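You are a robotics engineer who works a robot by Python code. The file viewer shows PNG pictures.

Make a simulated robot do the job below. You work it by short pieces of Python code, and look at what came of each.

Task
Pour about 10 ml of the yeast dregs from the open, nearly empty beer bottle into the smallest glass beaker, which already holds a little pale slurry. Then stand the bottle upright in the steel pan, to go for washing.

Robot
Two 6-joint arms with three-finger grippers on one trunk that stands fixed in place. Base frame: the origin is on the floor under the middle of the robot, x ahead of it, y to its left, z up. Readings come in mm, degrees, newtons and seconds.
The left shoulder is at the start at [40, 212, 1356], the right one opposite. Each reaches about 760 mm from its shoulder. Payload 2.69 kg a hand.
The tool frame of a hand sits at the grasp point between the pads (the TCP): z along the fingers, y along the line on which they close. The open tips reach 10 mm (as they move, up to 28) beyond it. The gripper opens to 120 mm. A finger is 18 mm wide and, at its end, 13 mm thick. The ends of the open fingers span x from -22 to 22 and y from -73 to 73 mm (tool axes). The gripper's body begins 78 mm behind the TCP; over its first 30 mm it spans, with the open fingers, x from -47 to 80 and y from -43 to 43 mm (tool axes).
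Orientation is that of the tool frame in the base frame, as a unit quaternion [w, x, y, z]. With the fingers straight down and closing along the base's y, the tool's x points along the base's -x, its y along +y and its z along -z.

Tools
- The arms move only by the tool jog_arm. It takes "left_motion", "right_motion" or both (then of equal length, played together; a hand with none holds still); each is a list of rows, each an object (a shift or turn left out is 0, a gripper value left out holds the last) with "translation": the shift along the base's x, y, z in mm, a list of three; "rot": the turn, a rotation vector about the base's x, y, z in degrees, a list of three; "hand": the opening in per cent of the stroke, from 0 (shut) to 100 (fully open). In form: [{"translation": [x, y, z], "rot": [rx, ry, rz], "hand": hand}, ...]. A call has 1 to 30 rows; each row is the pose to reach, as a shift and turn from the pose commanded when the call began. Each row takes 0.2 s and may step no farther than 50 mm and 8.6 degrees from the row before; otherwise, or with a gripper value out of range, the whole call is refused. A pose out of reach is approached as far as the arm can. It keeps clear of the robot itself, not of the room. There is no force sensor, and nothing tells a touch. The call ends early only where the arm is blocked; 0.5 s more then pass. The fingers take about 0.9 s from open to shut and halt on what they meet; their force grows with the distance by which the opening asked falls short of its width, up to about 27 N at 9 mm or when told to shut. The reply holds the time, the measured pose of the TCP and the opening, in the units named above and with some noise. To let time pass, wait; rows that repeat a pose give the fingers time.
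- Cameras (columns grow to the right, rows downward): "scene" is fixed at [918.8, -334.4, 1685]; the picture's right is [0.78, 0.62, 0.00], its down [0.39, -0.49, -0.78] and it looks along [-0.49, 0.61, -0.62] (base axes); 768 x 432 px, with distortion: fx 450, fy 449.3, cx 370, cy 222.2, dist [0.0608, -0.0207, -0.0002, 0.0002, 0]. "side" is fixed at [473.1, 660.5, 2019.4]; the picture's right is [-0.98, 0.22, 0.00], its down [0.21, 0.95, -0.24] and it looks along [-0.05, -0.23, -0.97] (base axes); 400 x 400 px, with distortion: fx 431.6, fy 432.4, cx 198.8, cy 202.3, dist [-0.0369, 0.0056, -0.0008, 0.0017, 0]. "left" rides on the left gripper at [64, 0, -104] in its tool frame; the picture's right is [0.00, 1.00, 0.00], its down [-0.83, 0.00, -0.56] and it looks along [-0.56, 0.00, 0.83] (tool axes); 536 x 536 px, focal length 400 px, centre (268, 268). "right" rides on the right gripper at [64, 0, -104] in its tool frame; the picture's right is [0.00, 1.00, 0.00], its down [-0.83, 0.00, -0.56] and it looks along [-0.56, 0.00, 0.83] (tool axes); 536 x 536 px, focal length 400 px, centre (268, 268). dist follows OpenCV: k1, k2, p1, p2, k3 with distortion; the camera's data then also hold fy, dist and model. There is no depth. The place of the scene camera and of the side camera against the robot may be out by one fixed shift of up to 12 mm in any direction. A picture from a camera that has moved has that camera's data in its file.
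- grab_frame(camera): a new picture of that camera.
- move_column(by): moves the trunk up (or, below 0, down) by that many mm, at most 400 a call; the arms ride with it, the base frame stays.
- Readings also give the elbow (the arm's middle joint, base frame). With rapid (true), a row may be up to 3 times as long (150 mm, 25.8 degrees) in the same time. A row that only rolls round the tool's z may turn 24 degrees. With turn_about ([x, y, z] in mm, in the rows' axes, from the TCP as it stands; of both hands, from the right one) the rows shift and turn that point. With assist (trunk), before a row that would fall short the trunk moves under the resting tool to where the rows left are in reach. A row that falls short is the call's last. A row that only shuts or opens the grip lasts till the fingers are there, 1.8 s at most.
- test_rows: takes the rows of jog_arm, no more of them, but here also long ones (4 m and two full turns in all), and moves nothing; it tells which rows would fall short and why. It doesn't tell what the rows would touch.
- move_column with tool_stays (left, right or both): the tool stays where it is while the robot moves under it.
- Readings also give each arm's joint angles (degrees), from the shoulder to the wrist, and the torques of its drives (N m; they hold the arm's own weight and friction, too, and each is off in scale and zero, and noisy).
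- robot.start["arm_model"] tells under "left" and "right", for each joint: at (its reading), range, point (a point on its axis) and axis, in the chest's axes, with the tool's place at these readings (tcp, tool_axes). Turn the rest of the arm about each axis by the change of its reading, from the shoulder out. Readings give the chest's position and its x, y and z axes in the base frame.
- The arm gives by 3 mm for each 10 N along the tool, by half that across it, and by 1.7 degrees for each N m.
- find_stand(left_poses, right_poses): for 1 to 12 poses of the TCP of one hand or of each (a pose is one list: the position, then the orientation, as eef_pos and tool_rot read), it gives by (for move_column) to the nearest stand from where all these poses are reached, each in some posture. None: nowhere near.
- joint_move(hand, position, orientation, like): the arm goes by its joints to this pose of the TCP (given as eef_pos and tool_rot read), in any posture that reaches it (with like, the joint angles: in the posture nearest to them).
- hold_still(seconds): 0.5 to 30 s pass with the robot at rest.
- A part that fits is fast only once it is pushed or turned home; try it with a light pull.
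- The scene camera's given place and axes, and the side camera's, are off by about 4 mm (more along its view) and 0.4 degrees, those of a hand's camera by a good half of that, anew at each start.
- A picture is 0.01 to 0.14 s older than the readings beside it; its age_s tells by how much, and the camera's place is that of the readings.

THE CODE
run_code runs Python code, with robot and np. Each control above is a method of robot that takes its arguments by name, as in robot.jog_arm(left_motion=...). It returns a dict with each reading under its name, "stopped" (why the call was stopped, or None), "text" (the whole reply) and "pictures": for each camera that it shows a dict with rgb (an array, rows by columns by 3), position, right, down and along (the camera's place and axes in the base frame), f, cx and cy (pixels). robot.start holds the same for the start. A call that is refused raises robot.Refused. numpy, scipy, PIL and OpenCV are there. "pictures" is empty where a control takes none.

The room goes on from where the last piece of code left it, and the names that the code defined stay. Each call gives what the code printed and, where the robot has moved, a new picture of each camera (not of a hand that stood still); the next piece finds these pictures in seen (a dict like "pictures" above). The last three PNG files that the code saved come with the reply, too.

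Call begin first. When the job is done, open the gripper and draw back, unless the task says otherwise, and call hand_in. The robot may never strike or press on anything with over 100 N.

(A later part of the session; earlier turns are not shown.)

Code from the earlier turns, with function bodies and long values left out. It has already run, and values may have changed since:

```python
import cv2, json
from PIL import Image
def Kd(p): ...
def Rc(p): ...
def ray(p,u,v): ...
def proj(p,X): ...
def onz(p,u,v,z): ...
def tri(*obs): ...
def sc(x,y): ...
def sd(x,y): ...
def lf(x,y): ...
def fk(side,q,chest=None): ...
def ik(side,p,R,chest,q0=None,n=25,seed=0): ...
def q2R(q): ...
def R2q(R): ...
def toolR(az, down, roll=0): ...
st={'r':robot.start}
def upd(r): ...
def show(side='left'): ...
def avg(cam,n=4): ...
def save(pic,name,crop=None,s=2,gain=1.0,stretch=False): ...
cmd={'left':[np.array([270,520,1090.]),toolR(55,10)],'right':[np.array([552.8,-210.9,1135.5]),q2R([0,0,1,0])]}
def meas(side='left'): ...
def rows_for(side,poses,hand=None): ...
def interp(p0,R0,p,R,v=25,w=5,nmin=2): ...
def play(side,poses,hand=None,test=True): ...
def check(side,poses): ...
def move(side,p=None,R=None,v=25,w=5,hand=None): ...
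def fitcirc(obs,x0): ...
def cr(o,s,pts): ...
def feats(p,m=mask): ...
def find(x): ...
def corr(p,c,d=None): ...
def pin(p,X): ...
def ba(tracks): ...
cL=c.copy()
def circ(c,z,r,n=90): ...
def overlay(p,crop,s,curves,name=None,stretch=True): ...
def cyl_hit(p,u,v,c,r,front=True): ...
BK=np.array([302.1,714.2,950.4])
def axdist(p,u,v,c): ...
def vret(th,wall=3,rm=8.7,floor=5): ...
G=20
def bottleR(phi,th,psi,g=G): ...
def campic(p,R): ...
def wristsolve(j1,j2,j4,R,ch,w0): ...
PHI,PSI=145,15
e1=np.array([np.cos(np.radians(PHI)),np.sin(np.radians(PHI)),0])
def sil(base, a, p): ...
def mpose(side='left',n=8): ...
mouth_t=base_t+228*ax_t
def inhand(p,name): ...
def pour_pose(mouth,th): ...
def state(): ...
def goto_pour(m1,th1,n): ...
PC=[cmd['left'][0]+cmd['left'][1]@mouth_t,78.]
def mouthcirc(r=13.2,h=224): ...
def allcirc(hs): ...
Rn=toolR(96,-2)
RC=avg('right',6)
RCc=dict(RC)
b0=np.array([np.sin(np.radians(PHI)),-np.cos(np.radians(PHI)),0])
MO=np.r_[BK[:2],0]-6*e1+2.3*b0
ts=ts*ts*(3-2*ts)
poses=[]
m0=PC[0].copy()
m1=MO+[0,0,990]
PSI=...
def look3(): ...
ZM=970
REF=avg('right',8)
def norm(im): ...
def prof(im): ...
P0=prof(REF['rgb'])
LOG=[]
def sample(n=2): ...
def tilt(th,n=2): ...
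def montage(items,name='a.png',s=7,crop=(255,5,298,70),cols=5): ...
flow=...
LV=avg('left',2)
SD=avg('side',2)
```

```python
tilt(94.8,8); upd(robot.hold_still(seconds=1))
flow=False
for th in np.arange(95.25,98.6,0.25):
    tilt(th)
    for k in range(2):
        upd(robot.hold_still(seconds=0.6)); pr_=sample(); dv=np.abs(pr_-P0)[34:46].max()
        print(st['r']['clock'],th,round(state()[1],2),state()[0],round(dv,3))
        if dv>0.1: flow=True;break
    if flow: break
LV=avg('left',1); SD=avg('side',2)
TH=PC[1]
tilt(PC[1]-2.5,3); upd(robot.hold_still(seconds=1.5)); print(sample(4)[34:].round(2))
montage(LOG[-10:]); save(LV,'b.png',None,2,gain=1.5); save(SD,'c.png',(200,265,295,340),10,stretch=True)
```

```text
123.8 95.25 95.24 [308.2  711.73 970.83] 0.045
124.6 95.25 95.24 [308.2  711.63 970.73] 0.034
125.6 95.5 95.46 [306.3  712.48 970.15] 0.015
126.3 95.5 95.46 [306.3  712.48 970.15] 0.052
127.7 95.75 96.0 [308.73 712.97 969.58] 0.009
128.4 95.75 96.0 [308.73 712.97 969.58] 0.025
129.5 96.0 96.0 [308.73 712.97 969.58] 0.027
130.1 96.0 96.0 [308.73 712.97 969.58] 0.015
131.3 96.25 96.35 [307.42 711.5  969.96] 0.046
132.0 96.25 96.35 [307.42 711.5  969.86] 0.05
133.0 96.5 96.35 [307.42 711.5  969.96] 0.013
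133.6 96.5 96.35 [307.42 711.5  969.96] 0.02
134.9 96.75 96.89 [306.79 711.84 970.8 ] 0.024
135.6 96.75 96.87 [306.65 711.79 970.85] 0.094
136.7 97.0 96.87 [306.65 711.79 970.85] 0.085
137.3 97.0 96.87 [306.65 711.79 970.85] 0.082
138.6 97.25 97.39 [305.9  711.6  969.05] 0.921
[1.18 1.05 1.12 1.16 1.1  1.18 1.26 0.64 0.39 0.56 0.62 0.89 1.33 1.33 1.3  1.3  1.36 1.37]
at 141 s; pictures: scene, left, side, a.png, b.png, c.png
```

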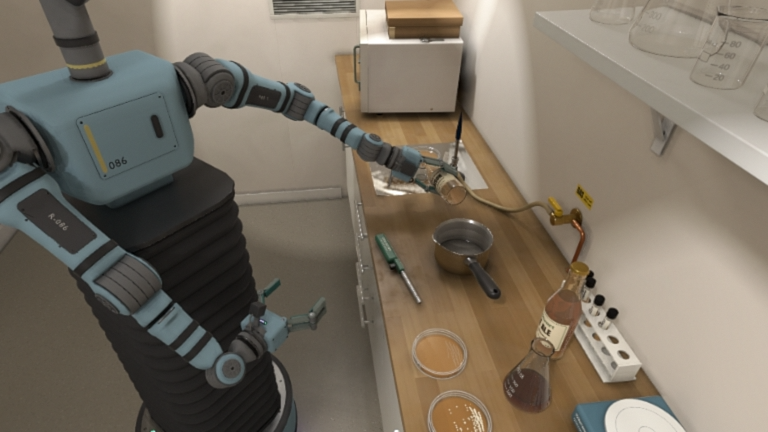

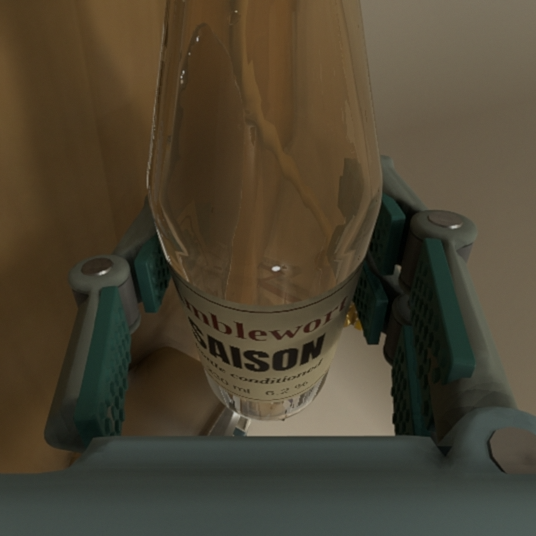

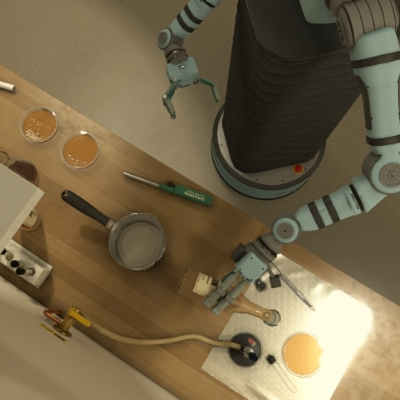

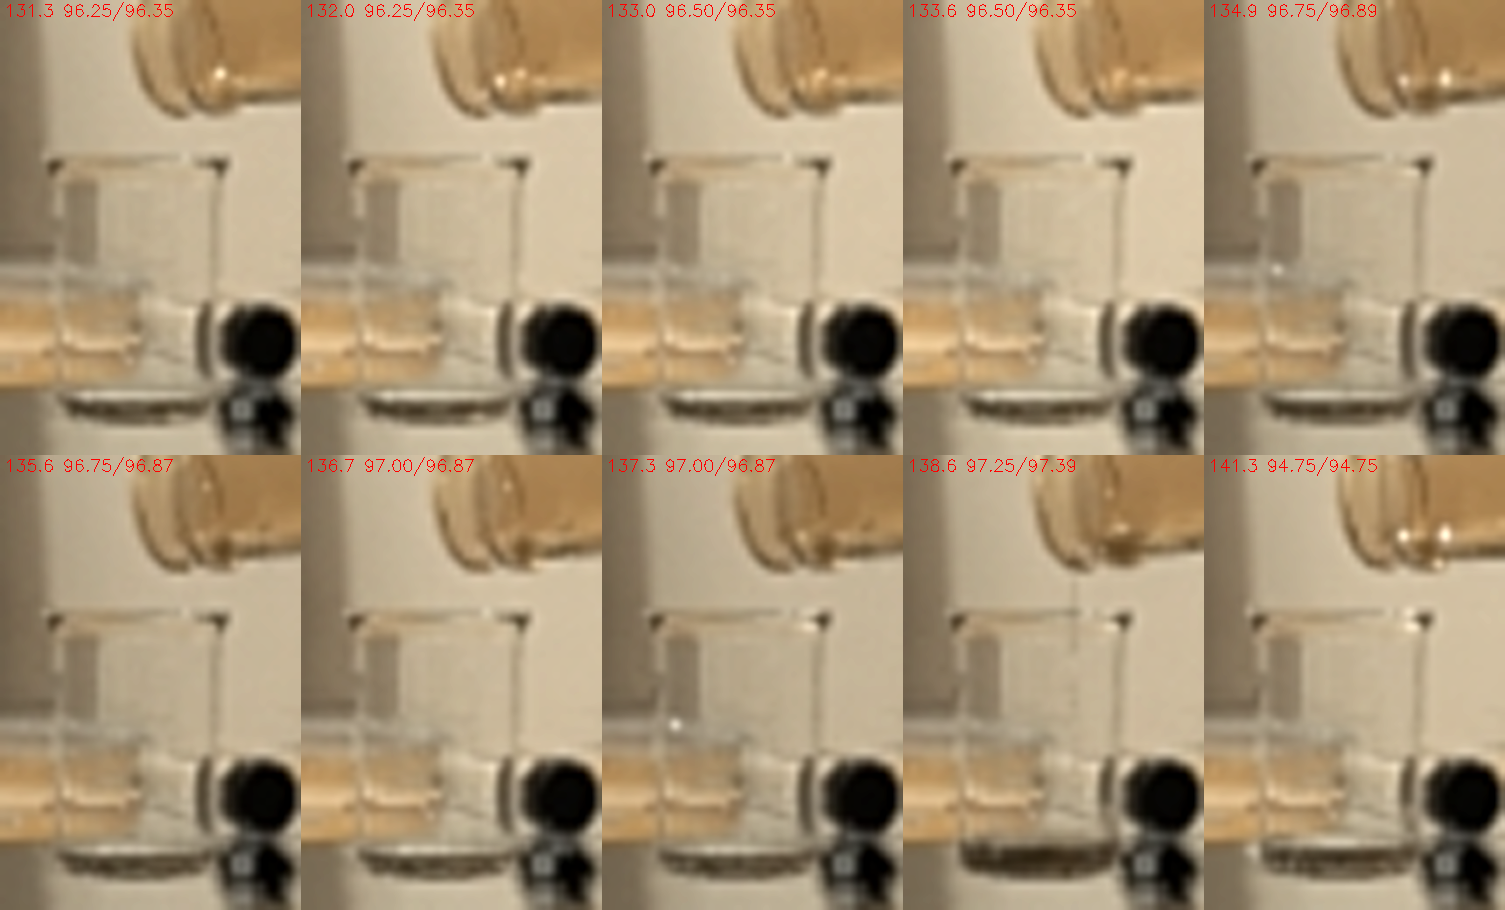

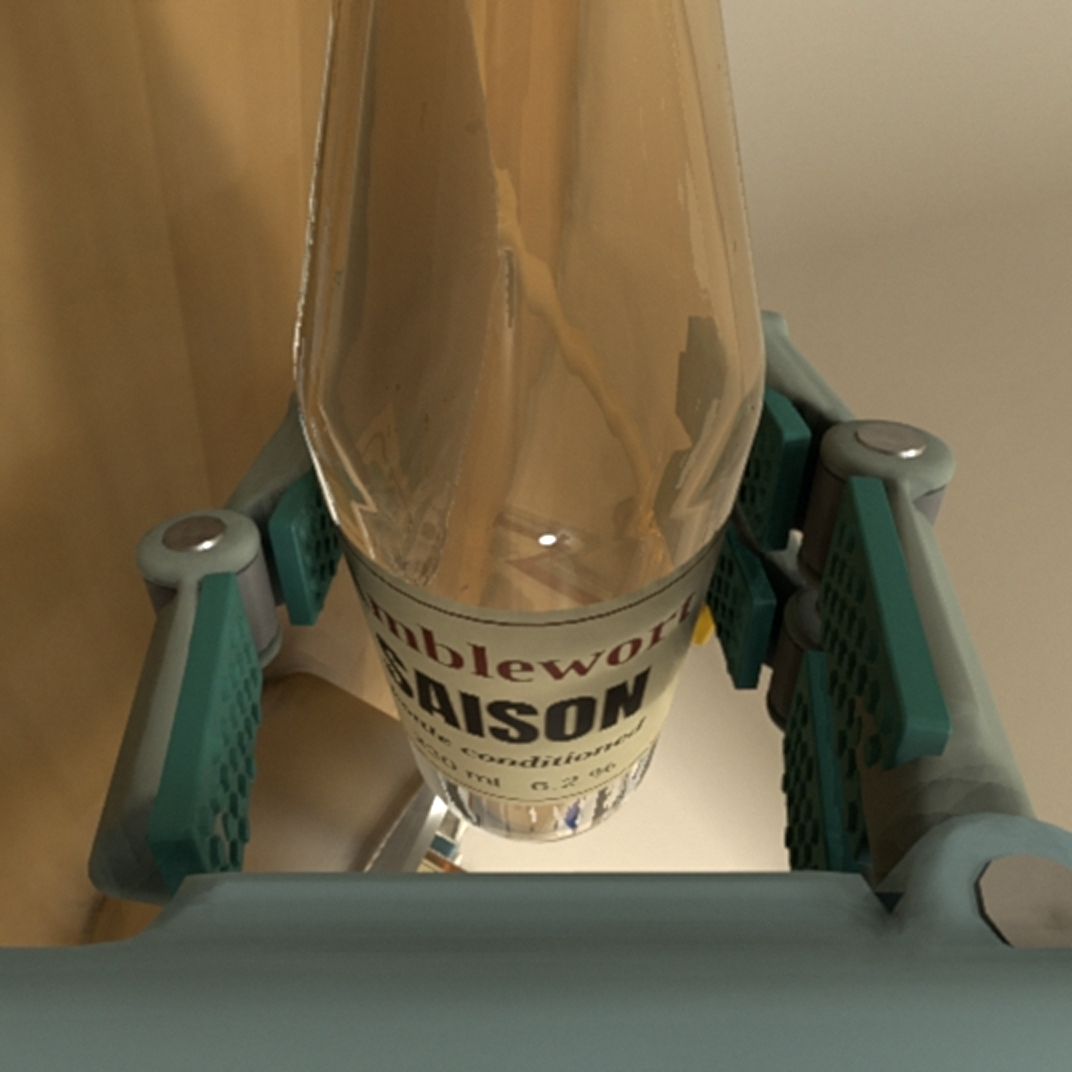

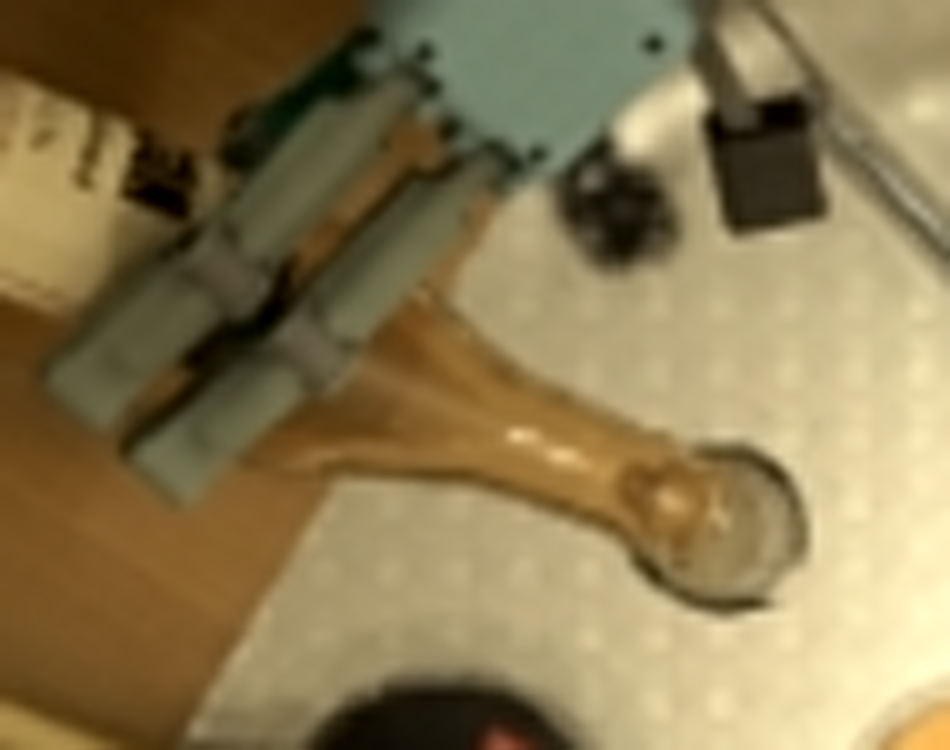

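```python
def level(pr_,thr=0.9):
    i=43
    while i>15 and min(pr_[i-1],pr_[i-2])<thr: i-=1
    while pr_[i]>=thr and i<46: i+=1
    return i-1+(pr_[i-1]-thr)/(pr_[i-1]-pr_[i])
L0=level(P0); pxmm=(proj(REF,[302,697,905])-proj(REF,[302,697,916]))[0,1]/11
def ml(pr_): return (L0-level(pr_))/pxmm/1.089
print(L0,pxmm,ml(LOG[-1][4]),P0[20:].round(2))
MO=MO+2.5*e1
tilt(96.5,8); upd(robot.hold_still(seconds=0.8))
n0=len(LOG); done=False
for th in [97.0,97.25,97.5,97.75,98.0]:
    tilt(th); prev=None
    for k in range(5):
        upd(robot.hold_still(seconds=0.5)); pr_=sample(1); v=ml(pr_)
        print(st['r']['clock'],th,round(state()[1],2),state()[0],round(v,2))
        if v>4.5: done=True;break
        if prev is not None and v-prev<0.1: break
        prev=v
    if done: break
SD=avg('side',1)
tilt(PC[1]-2.5,2); upd(robot.hold_still(seconds=1.5)); pr_=sample(6); print(ml(pr_),pr_[20:].round(2))
montage(LOG[-10:]); save(SD,'c.png',(200,265,295,340),10,stretch=True)
```

```text
41.782799145962734 0.7281490567669173 1.5135704401719956 [1.24 1.23 1.21 1.21 1.22 1.16 1.13 1.13 1.19 1.2  1.12 1.09 1.11 1.21 1.17 1.05 1.12 1.16 1.17 1.16 1.1  1.36 0.77 0.48 0.63 0.88 1.33 1.33 1.3  1.3  1.35
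 1.36]
144.9 97.0 97.03 [305.9  713.57 970.78] 1.74
145.6 97.0 97.03 [305.9  713.57 970.78] 1.87
146.1 97.0 97.03 [305.9  713.57 970.78] 1.85
147.1 97.25 97.35 [305.8  713.94 969.94] 2.12
147.7 97.25 97.35 [305.8  713.94 969.94] 3.8
148.3 97.25 97.35 [305.8  713.94 969.94] 4.21
148.9 97.25 97.35 [305.8  713.94 969.94] 4.35
149.5 97.25 97.35 [305.8  713.94 969.94] 4.38
150.8 97.5 97.35 [305.6  713.04 970.04] 4.92
3.9251642807175813 [1.24 1.23 1.21 1.21 1.22 1.15 1.13 1.13 1.2  1.2  1.12 1.09 1.11 1.21 1.18 1.03 1.06 1.09 1.35 0.68 0.36 0.43 0.44 0.57 0.64 0.88 1.34 1.33 1.31 1.31 1.35
 1.35]
at 153 s; pictures: scene, side, a.png, c.png
```

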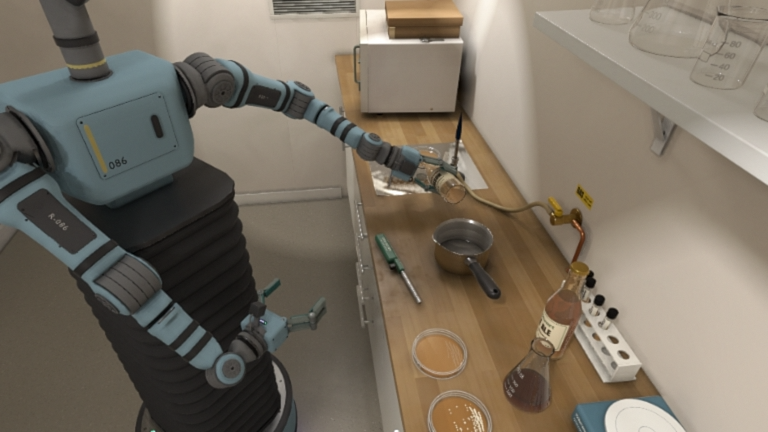

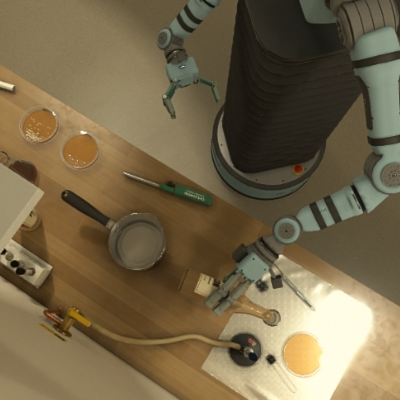

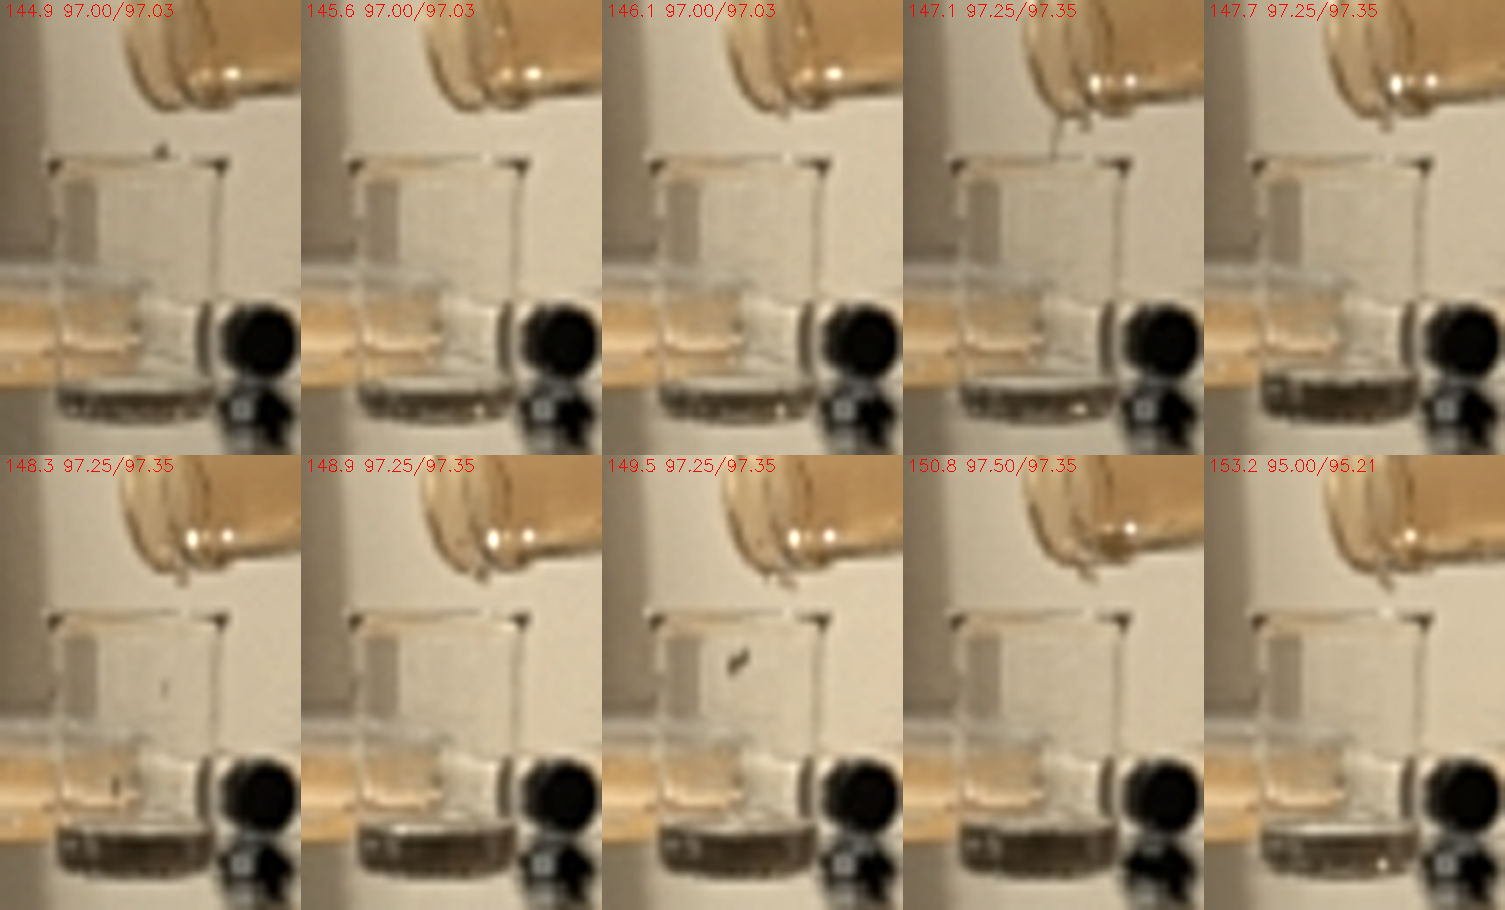

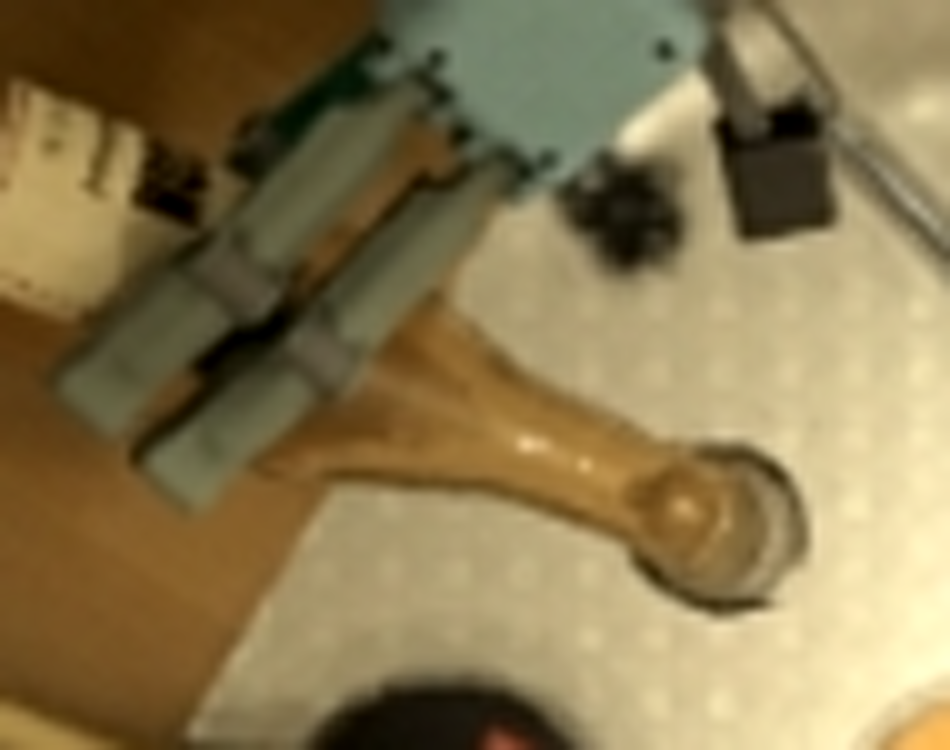

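```python
def pourto(ths,stop,start):
    tilt(start,8); upd(robot.hold_still(seconds=0.8)); done=False
    for th in ths:
        tilt(th); prev=None
        for k in range(6):
            if k: upd(robot.hold_still(seconds=0.5))
            pr_=sample(1); v=ml(pr_)
            print(st['r']['clock'],th,round(state()[1],2),state()[0],round(v,2))
            if v>stop: done=True;break
            if k>=2 and v-prev<0.1: break
            prev=v
        if done: break
    tilt(PC[1]-2.5,2); upd(robot.hold_still(seconds=2)); pr_=sample(6); print('now',ml(pr_),pr_[20:].round(2))
pourto([97.25,97.45,97.65,97.85,98.05,98.25],7.5,96.9)
montage(LOG[-10:])
```

```text
156.4 97.25 97.15 [304.7  712.68 970.39] 3.95
157.0 97.25 97.15 [304.7  712.58 970.29] 4.0
157.6 97.25 97.15 [304.7  712.58 970.29] 4.0
158.6 97.45 97.73 [304.94 713.15 969.55] 4.01
159.1 97.45 97.73 [305.04 712.55 969.95] 4.02
159.7 97.45 97.73 [305.04 712.55 969.95] 4.02
160.2 97.65 97.73 [305.04 712.55 969.95] 4.04
160.7 97.65 97.73 [305.04 712.55 969.95] 4.03
161.2 97.65 97.73 [305.04 712.55 969.95] 4.05
161.9 97.85 97.73 [306.04 714.15 972.05] 4.0
162.5 97.85 97.73 [306.04 714.05 971.85] 7.53
now 5.110236899163241 [1.24 1.24 1.21 1.21 1.22 1.15 1.12 1.13 1.2  1.2  1.12 1.1  1.11 1.2  1.18 1.02 1.04 1.33 0.74 0.37 0.4  0.43 0.42 0.56 0.66 0.86 1.34 1.33 1.3  1.3  1.34
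 1.35]
at 165 s; pictures: scene, side, a.png
```

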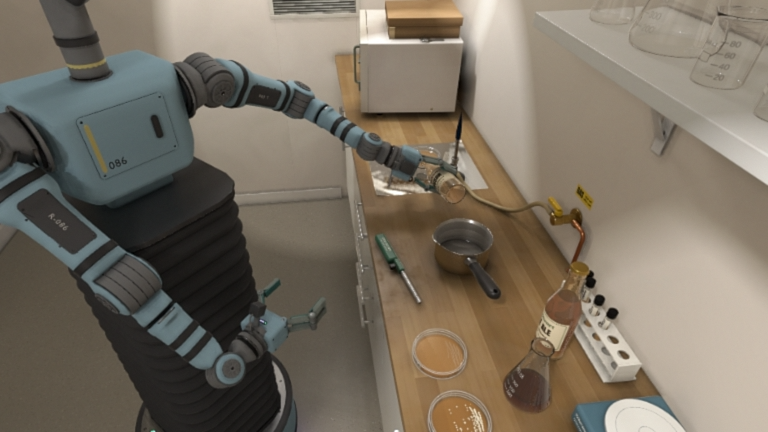

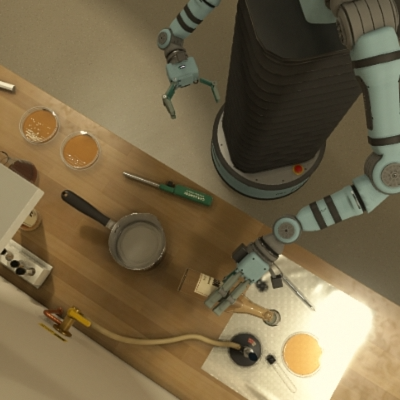

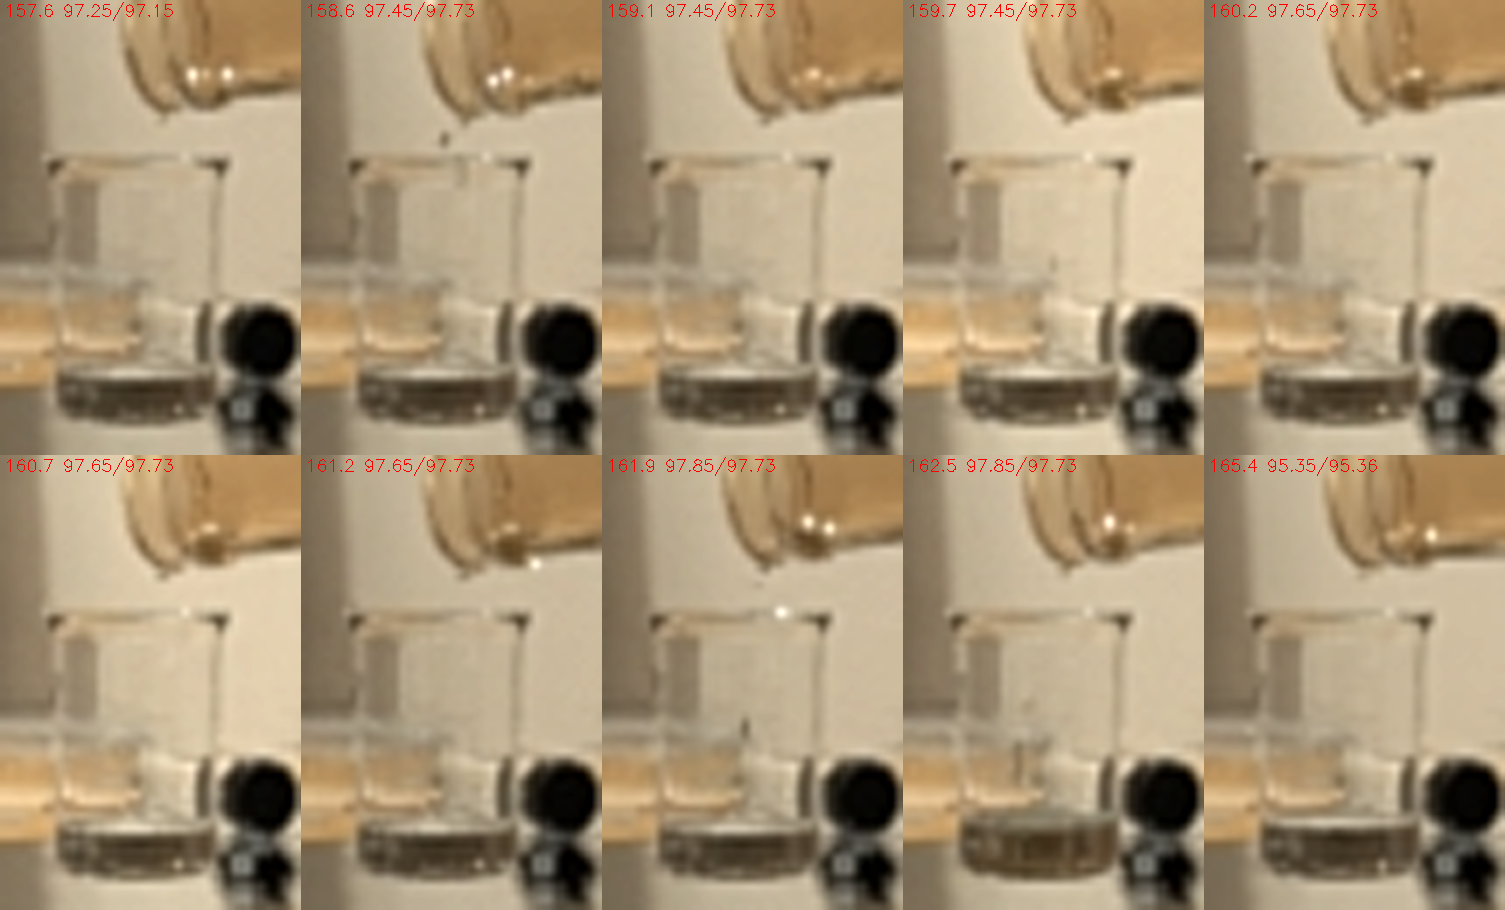

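```python
pourto([97.8,98.0,98.2,98.4,98.6,98.8],9.3,97.4)
montage(LOG[-10:])
```

```text
168.5 97.8 97.97 [305.32 712.83 969.7 ] 5.11
169.1 97.8 97.88 [305.18 713.07 969.7 ] 5.18
169.7 97.8 97.88 [305.08 713.07 969.6 ] 7.04
170.3 97.8 97.88 [305.18 713.07 969.6 ] 8.59
170.9 97.8 97.88 [305.18 713.17 969.6 ] 7.24
171.4 98.0 97.88 [305.18 713.07 969.6 ] 8.53
172.0 98.0 97.88 [305.18 713.07 969.6 ] 8.42
172.5 98.0 97.88 [305.18 713.17 969.6 ] 8.51
173.0 98.2 97.88 [304.38 712.87 970.2 ] 5.89
173.6 98.2 97.88 [304.38 712.97 970.1 ] 6.22
174.2 98.2 97.88 [304.38 712.87 970.  ] 6.42
174.8 98.2 97.88 [304.38 712.87 970.  ] 6.48
175.5 98.4 98.39 [305.59 713.08 970.92] 6.53
176.1 98.4 98.39 [305.59 712.98 970.92] 6.78
176.6 98.4 98.39 [305.59 712.98 970.92] 9.73
now 7.585891835161104 [1.24 1.23 1.21 1.21 1.22 1.16 1.12 1.13 1.2  1.19 1.11 1.09 1.11 1.18 1.07 1.32 0.77 0.41 0.39 0.4  0.41 0.43 0.44 0.56 0.78 1.01 1.32 1.32 1.3  1.3  1.36
 1.37]
at 179 s; pictures: scene, side, a.png
```

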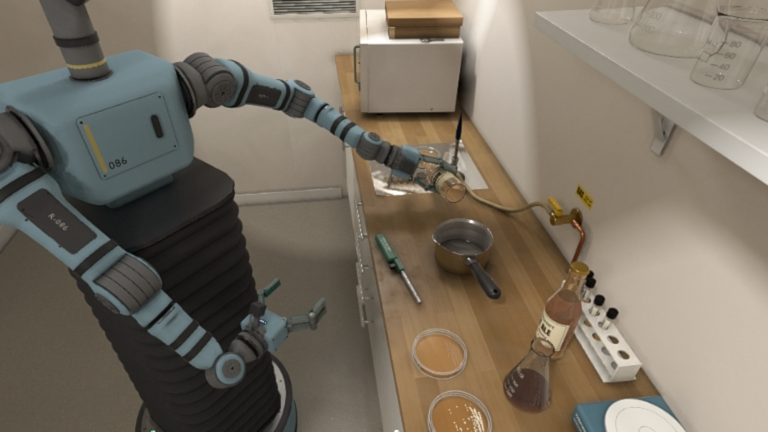

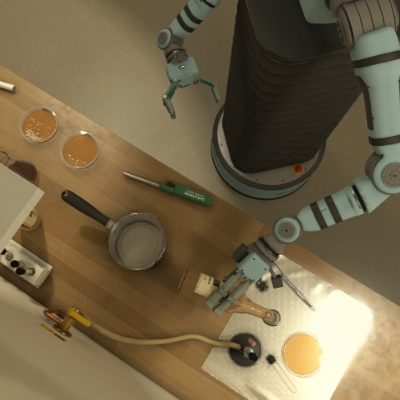

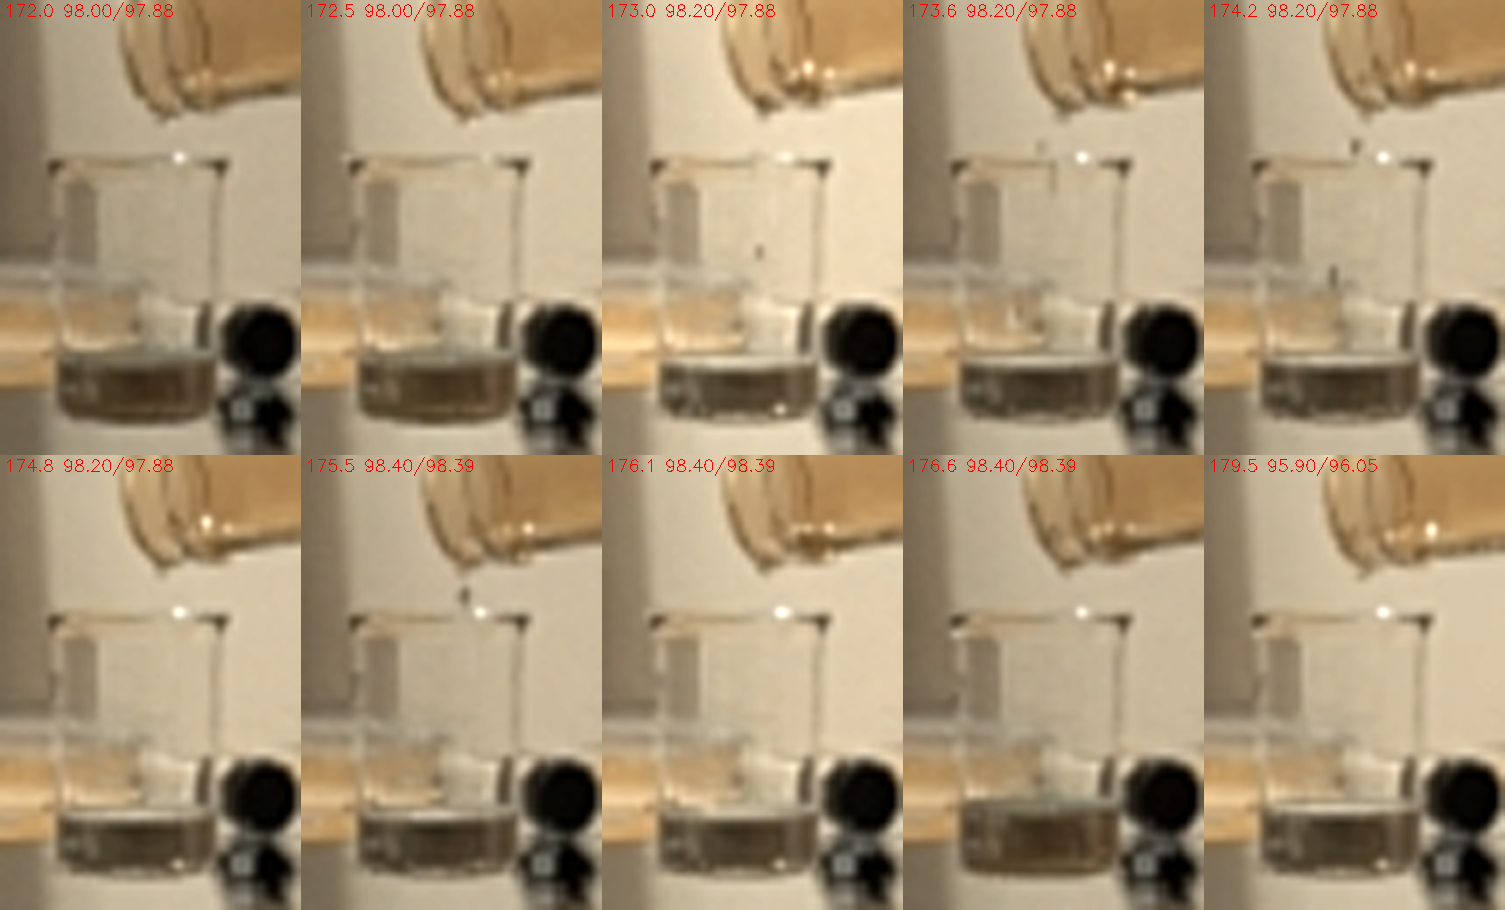

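```python
def mlc(pr_):
    l=level(pr_); i=int(np.floor(l)); bright=pr_[i-1:i+1].max()/P0[i-1:i+1].mean()
    return ml(pr_), bright
def pourto(ths,stop,start):
    tilt(start,8); upd(robot.hold_still(seconds=0.8)); done=False
    for th in ths:
        tilt(th)
        for k in range(5):
            if k: upd(robot.hold_still(seconds=0.5))
            pr_=sample(1); v,b=mlc(pr_); vc=v if b>1.06 else v-2.0
            print(st['r']['clock'],th,round(state()[1],2),round(v,2),round(b,2),round(vc,2))
            if vc>stop: done=True;break
        if done: break
    tilt(PC[1]-2.5,2); upd(robot.hold_still(seconds=3)); pr_=sample(6); print('now',mlc(pr_),pr_[20:].round(2))
pourto([98.35,98.55,98.75,98.95],9.3,97.9)
montage(LOG[-10:])
```

```text
182.7 98.35 98.24 7.74 1.14 7.74
183.3 98.35 98.24 7.78 1.12 7.78
183.9 98.35 98.24 7.77 1.12 7.77
184.4 98.35 98.24 7.79 1.12 7.79
184.9 98.35 98.24 7.77 1.12 7.77
185.4 98.55 98.24 7.78 1.12 7.78
185.9 98.55 98.24 7.77 1.12 7.77
186.4 98.55 98.24 7.78 1.12 7.78
186.9 98.55 98.24 7.76 1.13 7.76
187.4 98.55 98.24 7.79 1.13 7.79
187.9 98.75 98.73 7.78 1.12 7.78
188.5 98.75 98.73 7.92 1.05 5.92
189.1 98.75 98.73 8.24 1.11 8.24
189.6 98.75 98.73 8.26 1.1 8.26
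190.2 98.75 98.73 8.27 1.1 8.27
190.6 98.95 98.73 8.28 1.11 8.28
191.1 98.95 98.73 8.26 1.1 8.26
191.6 98.95 98.73 8.26 1.11 8.26
192.1 98.95 98.73 8.27 1.1 8.27
192.7 98.95 98.73 8.26 1.1 8.26
now (np.float64(8.671248461197258), np.float64(1.0849262221657165)) [1.24 1.23 1.21 1.21 1.22 1.16 1.12 1.13 1.2  1.2  1.12 1.1  1.1  1.11 1.29 0.86 0.46 0.42 0.4  0.4  0.41 0.43 0.43 0.54 0.78 1.02 1.32 1.32 1.3  1.3  1.36
 1.37]
at 196 s; pictures: scene, side, a.png
```

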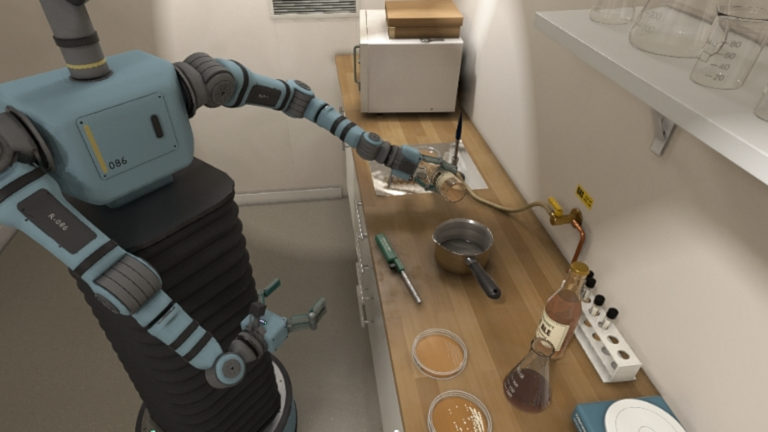

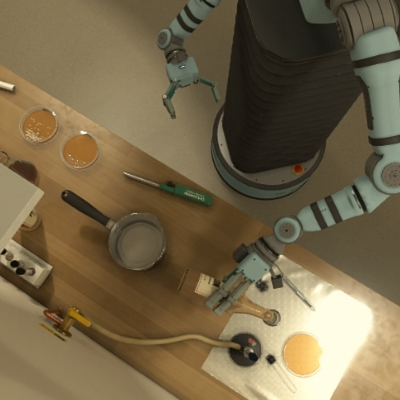

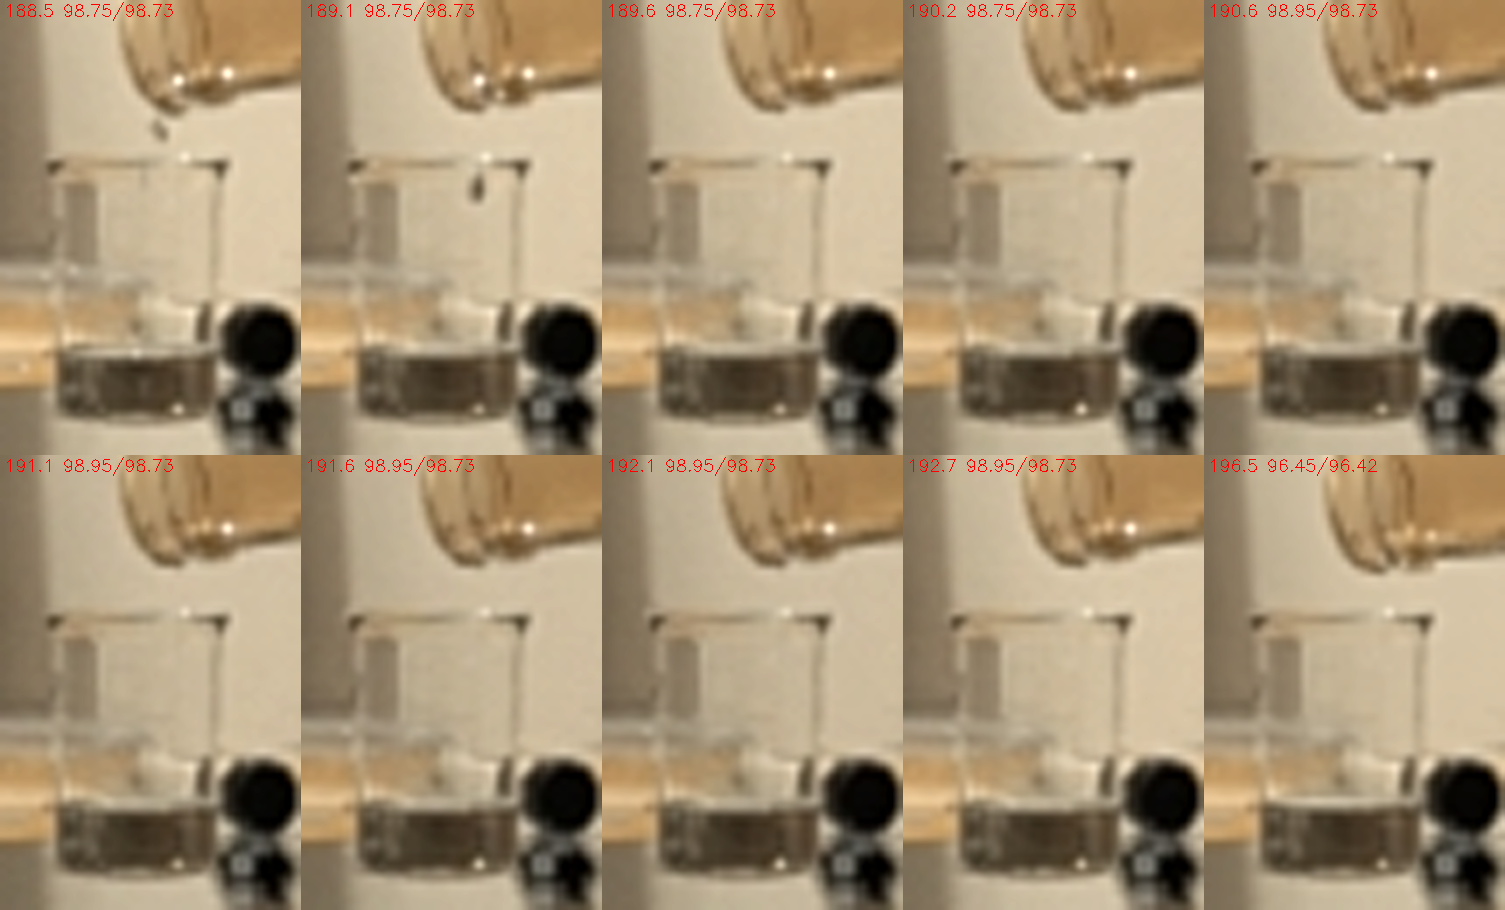

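```python
pourto([98.9,99.15,99.4],9.4,98.4)
montage(LOG[-10:])
```

```text
200.1 98.9 99.11 8.71 1.12 8.71
200.7 98.9 99.11 8.97 1.08 8.97
201.3 98.9 99.11 9.07 1.04 7.07
201.8 98.9 99.11 9.06 1.04 7.06
202.3 98.9 99.11 9.05 1.05 7.05
202.9 99.15 98.98 9.06 1.05 7.06
203.5 99.15 99.11 9.32 0.95 7.32
204.1 99.15 99.11 12.4 1.02 10.4
now (np.float64(10.12801102001163), np.float64(1.1441942857977243)) [1.24 1.23 1.21 1.21 1.22 1.15 1.12 1.13 1.19 1.19 1.12 1.07 1.06 1.32 0.76 0.4  0.43 0.44 0.4  0.4  0.41 0.43 0.42 0.53 0.79 1.02 1.32 1.32 1.3  1.3  1.36
 1.37]
at 208 s; pictures: scene, side, a.png
```

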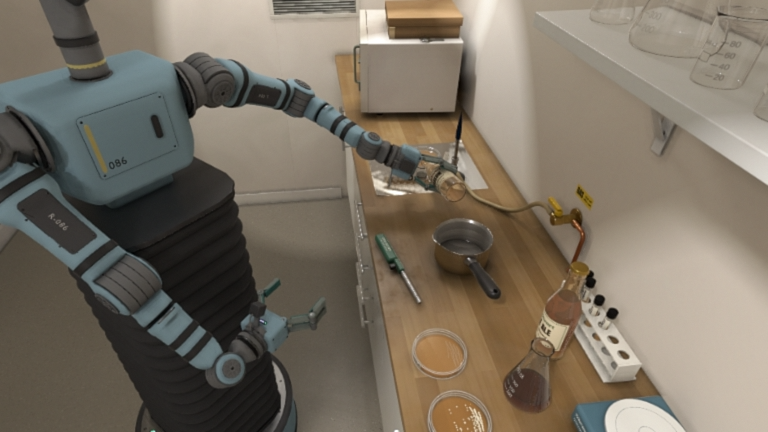

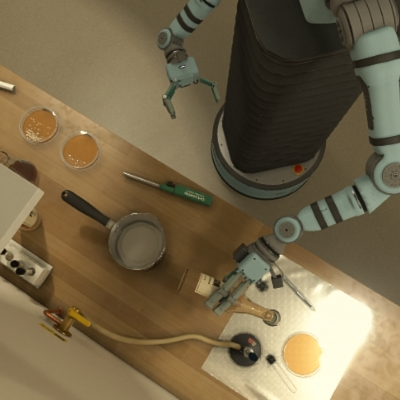

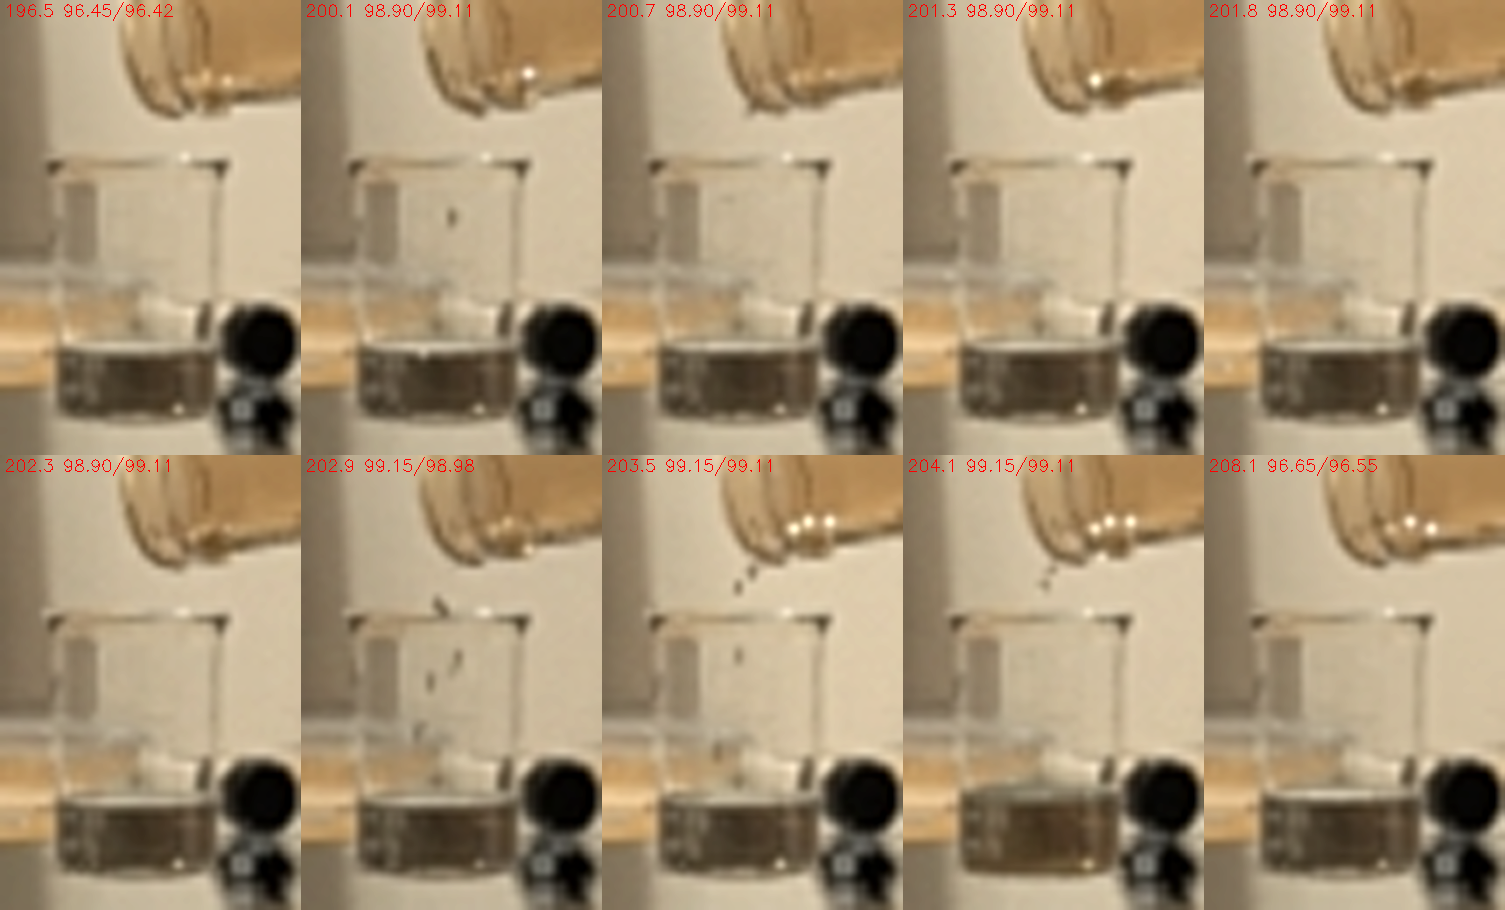

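```python
goto_pour(MO+[0,0,976],90,12); upd(robot.hold_still(seconds=1))
goto_pour(MO+[0,0,1020],80,16); upd(robot.hold_still(seconds=1))
pr_=sample(6); print(mlc(pr_))
ts=np.linspace(0,1,46)[1:]; ts=ts*ts*(3-2*ts)
p0=cmd['left'][0].copy(); p1=np.array([385,585,1045.])
poses=[(p0+(p1-p0)*min(1,t*1.6),bottleR(PHI,80*(1-t),PSI-12*t)[0]) for t in ts]
print(check('left',poses)); play('left',poses); upd(robot.hold_still(seconds=0.6)); show()
for p,az in [((350,610,1020),70),((340,615,1020),65),((335,620,1015),60)]:
    cp=campic(np.array(p,float),toolR(az,G)); print(p,az,proj(cp,[[302,714,902],[302,714,916],[302,714,950]]).round(0).tolist())
```

```text
(np.float64(10.218936370126452), np.float64(1.1229261146949683))
every row is in reach
t 226.3 left [ 382.9  584.4 1045.8] z [0.317, 0.884, -0.344] x [0.118, 0.323, 0.939] grip 58.9 q [2.3, 42.8, 0.0, 104.7, -23.9, -85.6, -105.5] chest [0.1, 0.2, 1302.1]
(350, 610, 1020) 70 [[146.0, 266.0], [141.0, 253.0], [125.0, 215.0]]
(340, 615, 1020) 65 [[151.0, 275.0], [146.0, 262.0], [130.0, 225.0]]
(335, 620, 1015) 60 [[148.0, 282.0], [142.0, 269.0], [126.0, 231.0]]
at 226 s; pictures: scene, left, side
```

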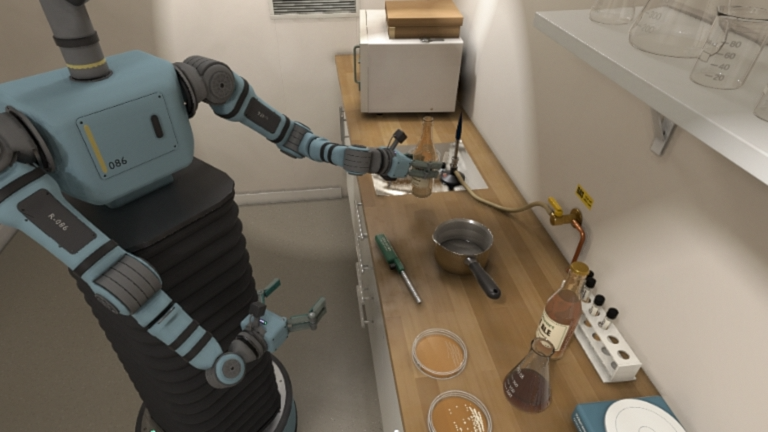

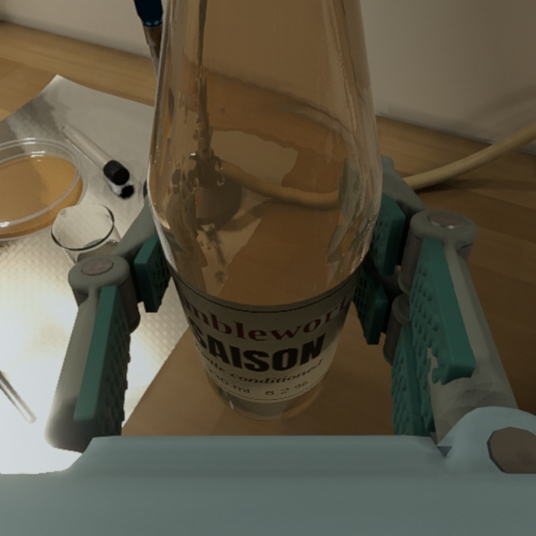

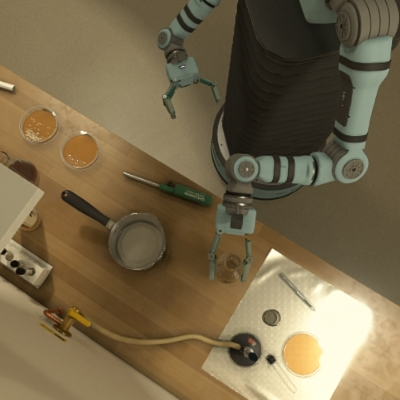

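```python
pv=np.array([350,560,1020.]); Rv=toolR(68,G)
print(proj(campic(pv,Rv),[[302,714,902],[302,714,916],[302,714,950]]).round(0).tolist())
t=check('left',interp(*cmd['left'],pv,Rv,v=12)); print(t)
move('left',pv,Rv,v=12); upd(robot.hold_still(seconds=1)); show()
CK=corr(avg('left',8),cL)
u,v=proj(CK,[302,714,925])[0].astype(int)
save(CK,'a.png',(u-45,v-45,u+45,v+45),11,stretch=True)
overlay(CK,(u-45,v-45,u+45,v+45),11,[(circ(BK,950.4,19.75,40),(255,0,0)),(circ(BK,905.3,17.1,40),(0,0,255)),(circ(BK,916.2,17.1,40),(0,200,0))],'b.png')
```

```text
[[127.0, 217.0], [122.0, 204.0], [106.0, 165.0]]
every row is in reach
t 229.0 left [ 348.5  558.6 1020.8] z [0.354, 0.869, -0.345] x [0.129, 0.32, 0.939] grip 58.9 q [-8.9, 42.8, 0.0, 112.5, -26.4, -86.2, -99.6] chest [0.1, 0.2, 1302.1]
at 229 s; pictures: scene, left, side, a.png, b.png
```

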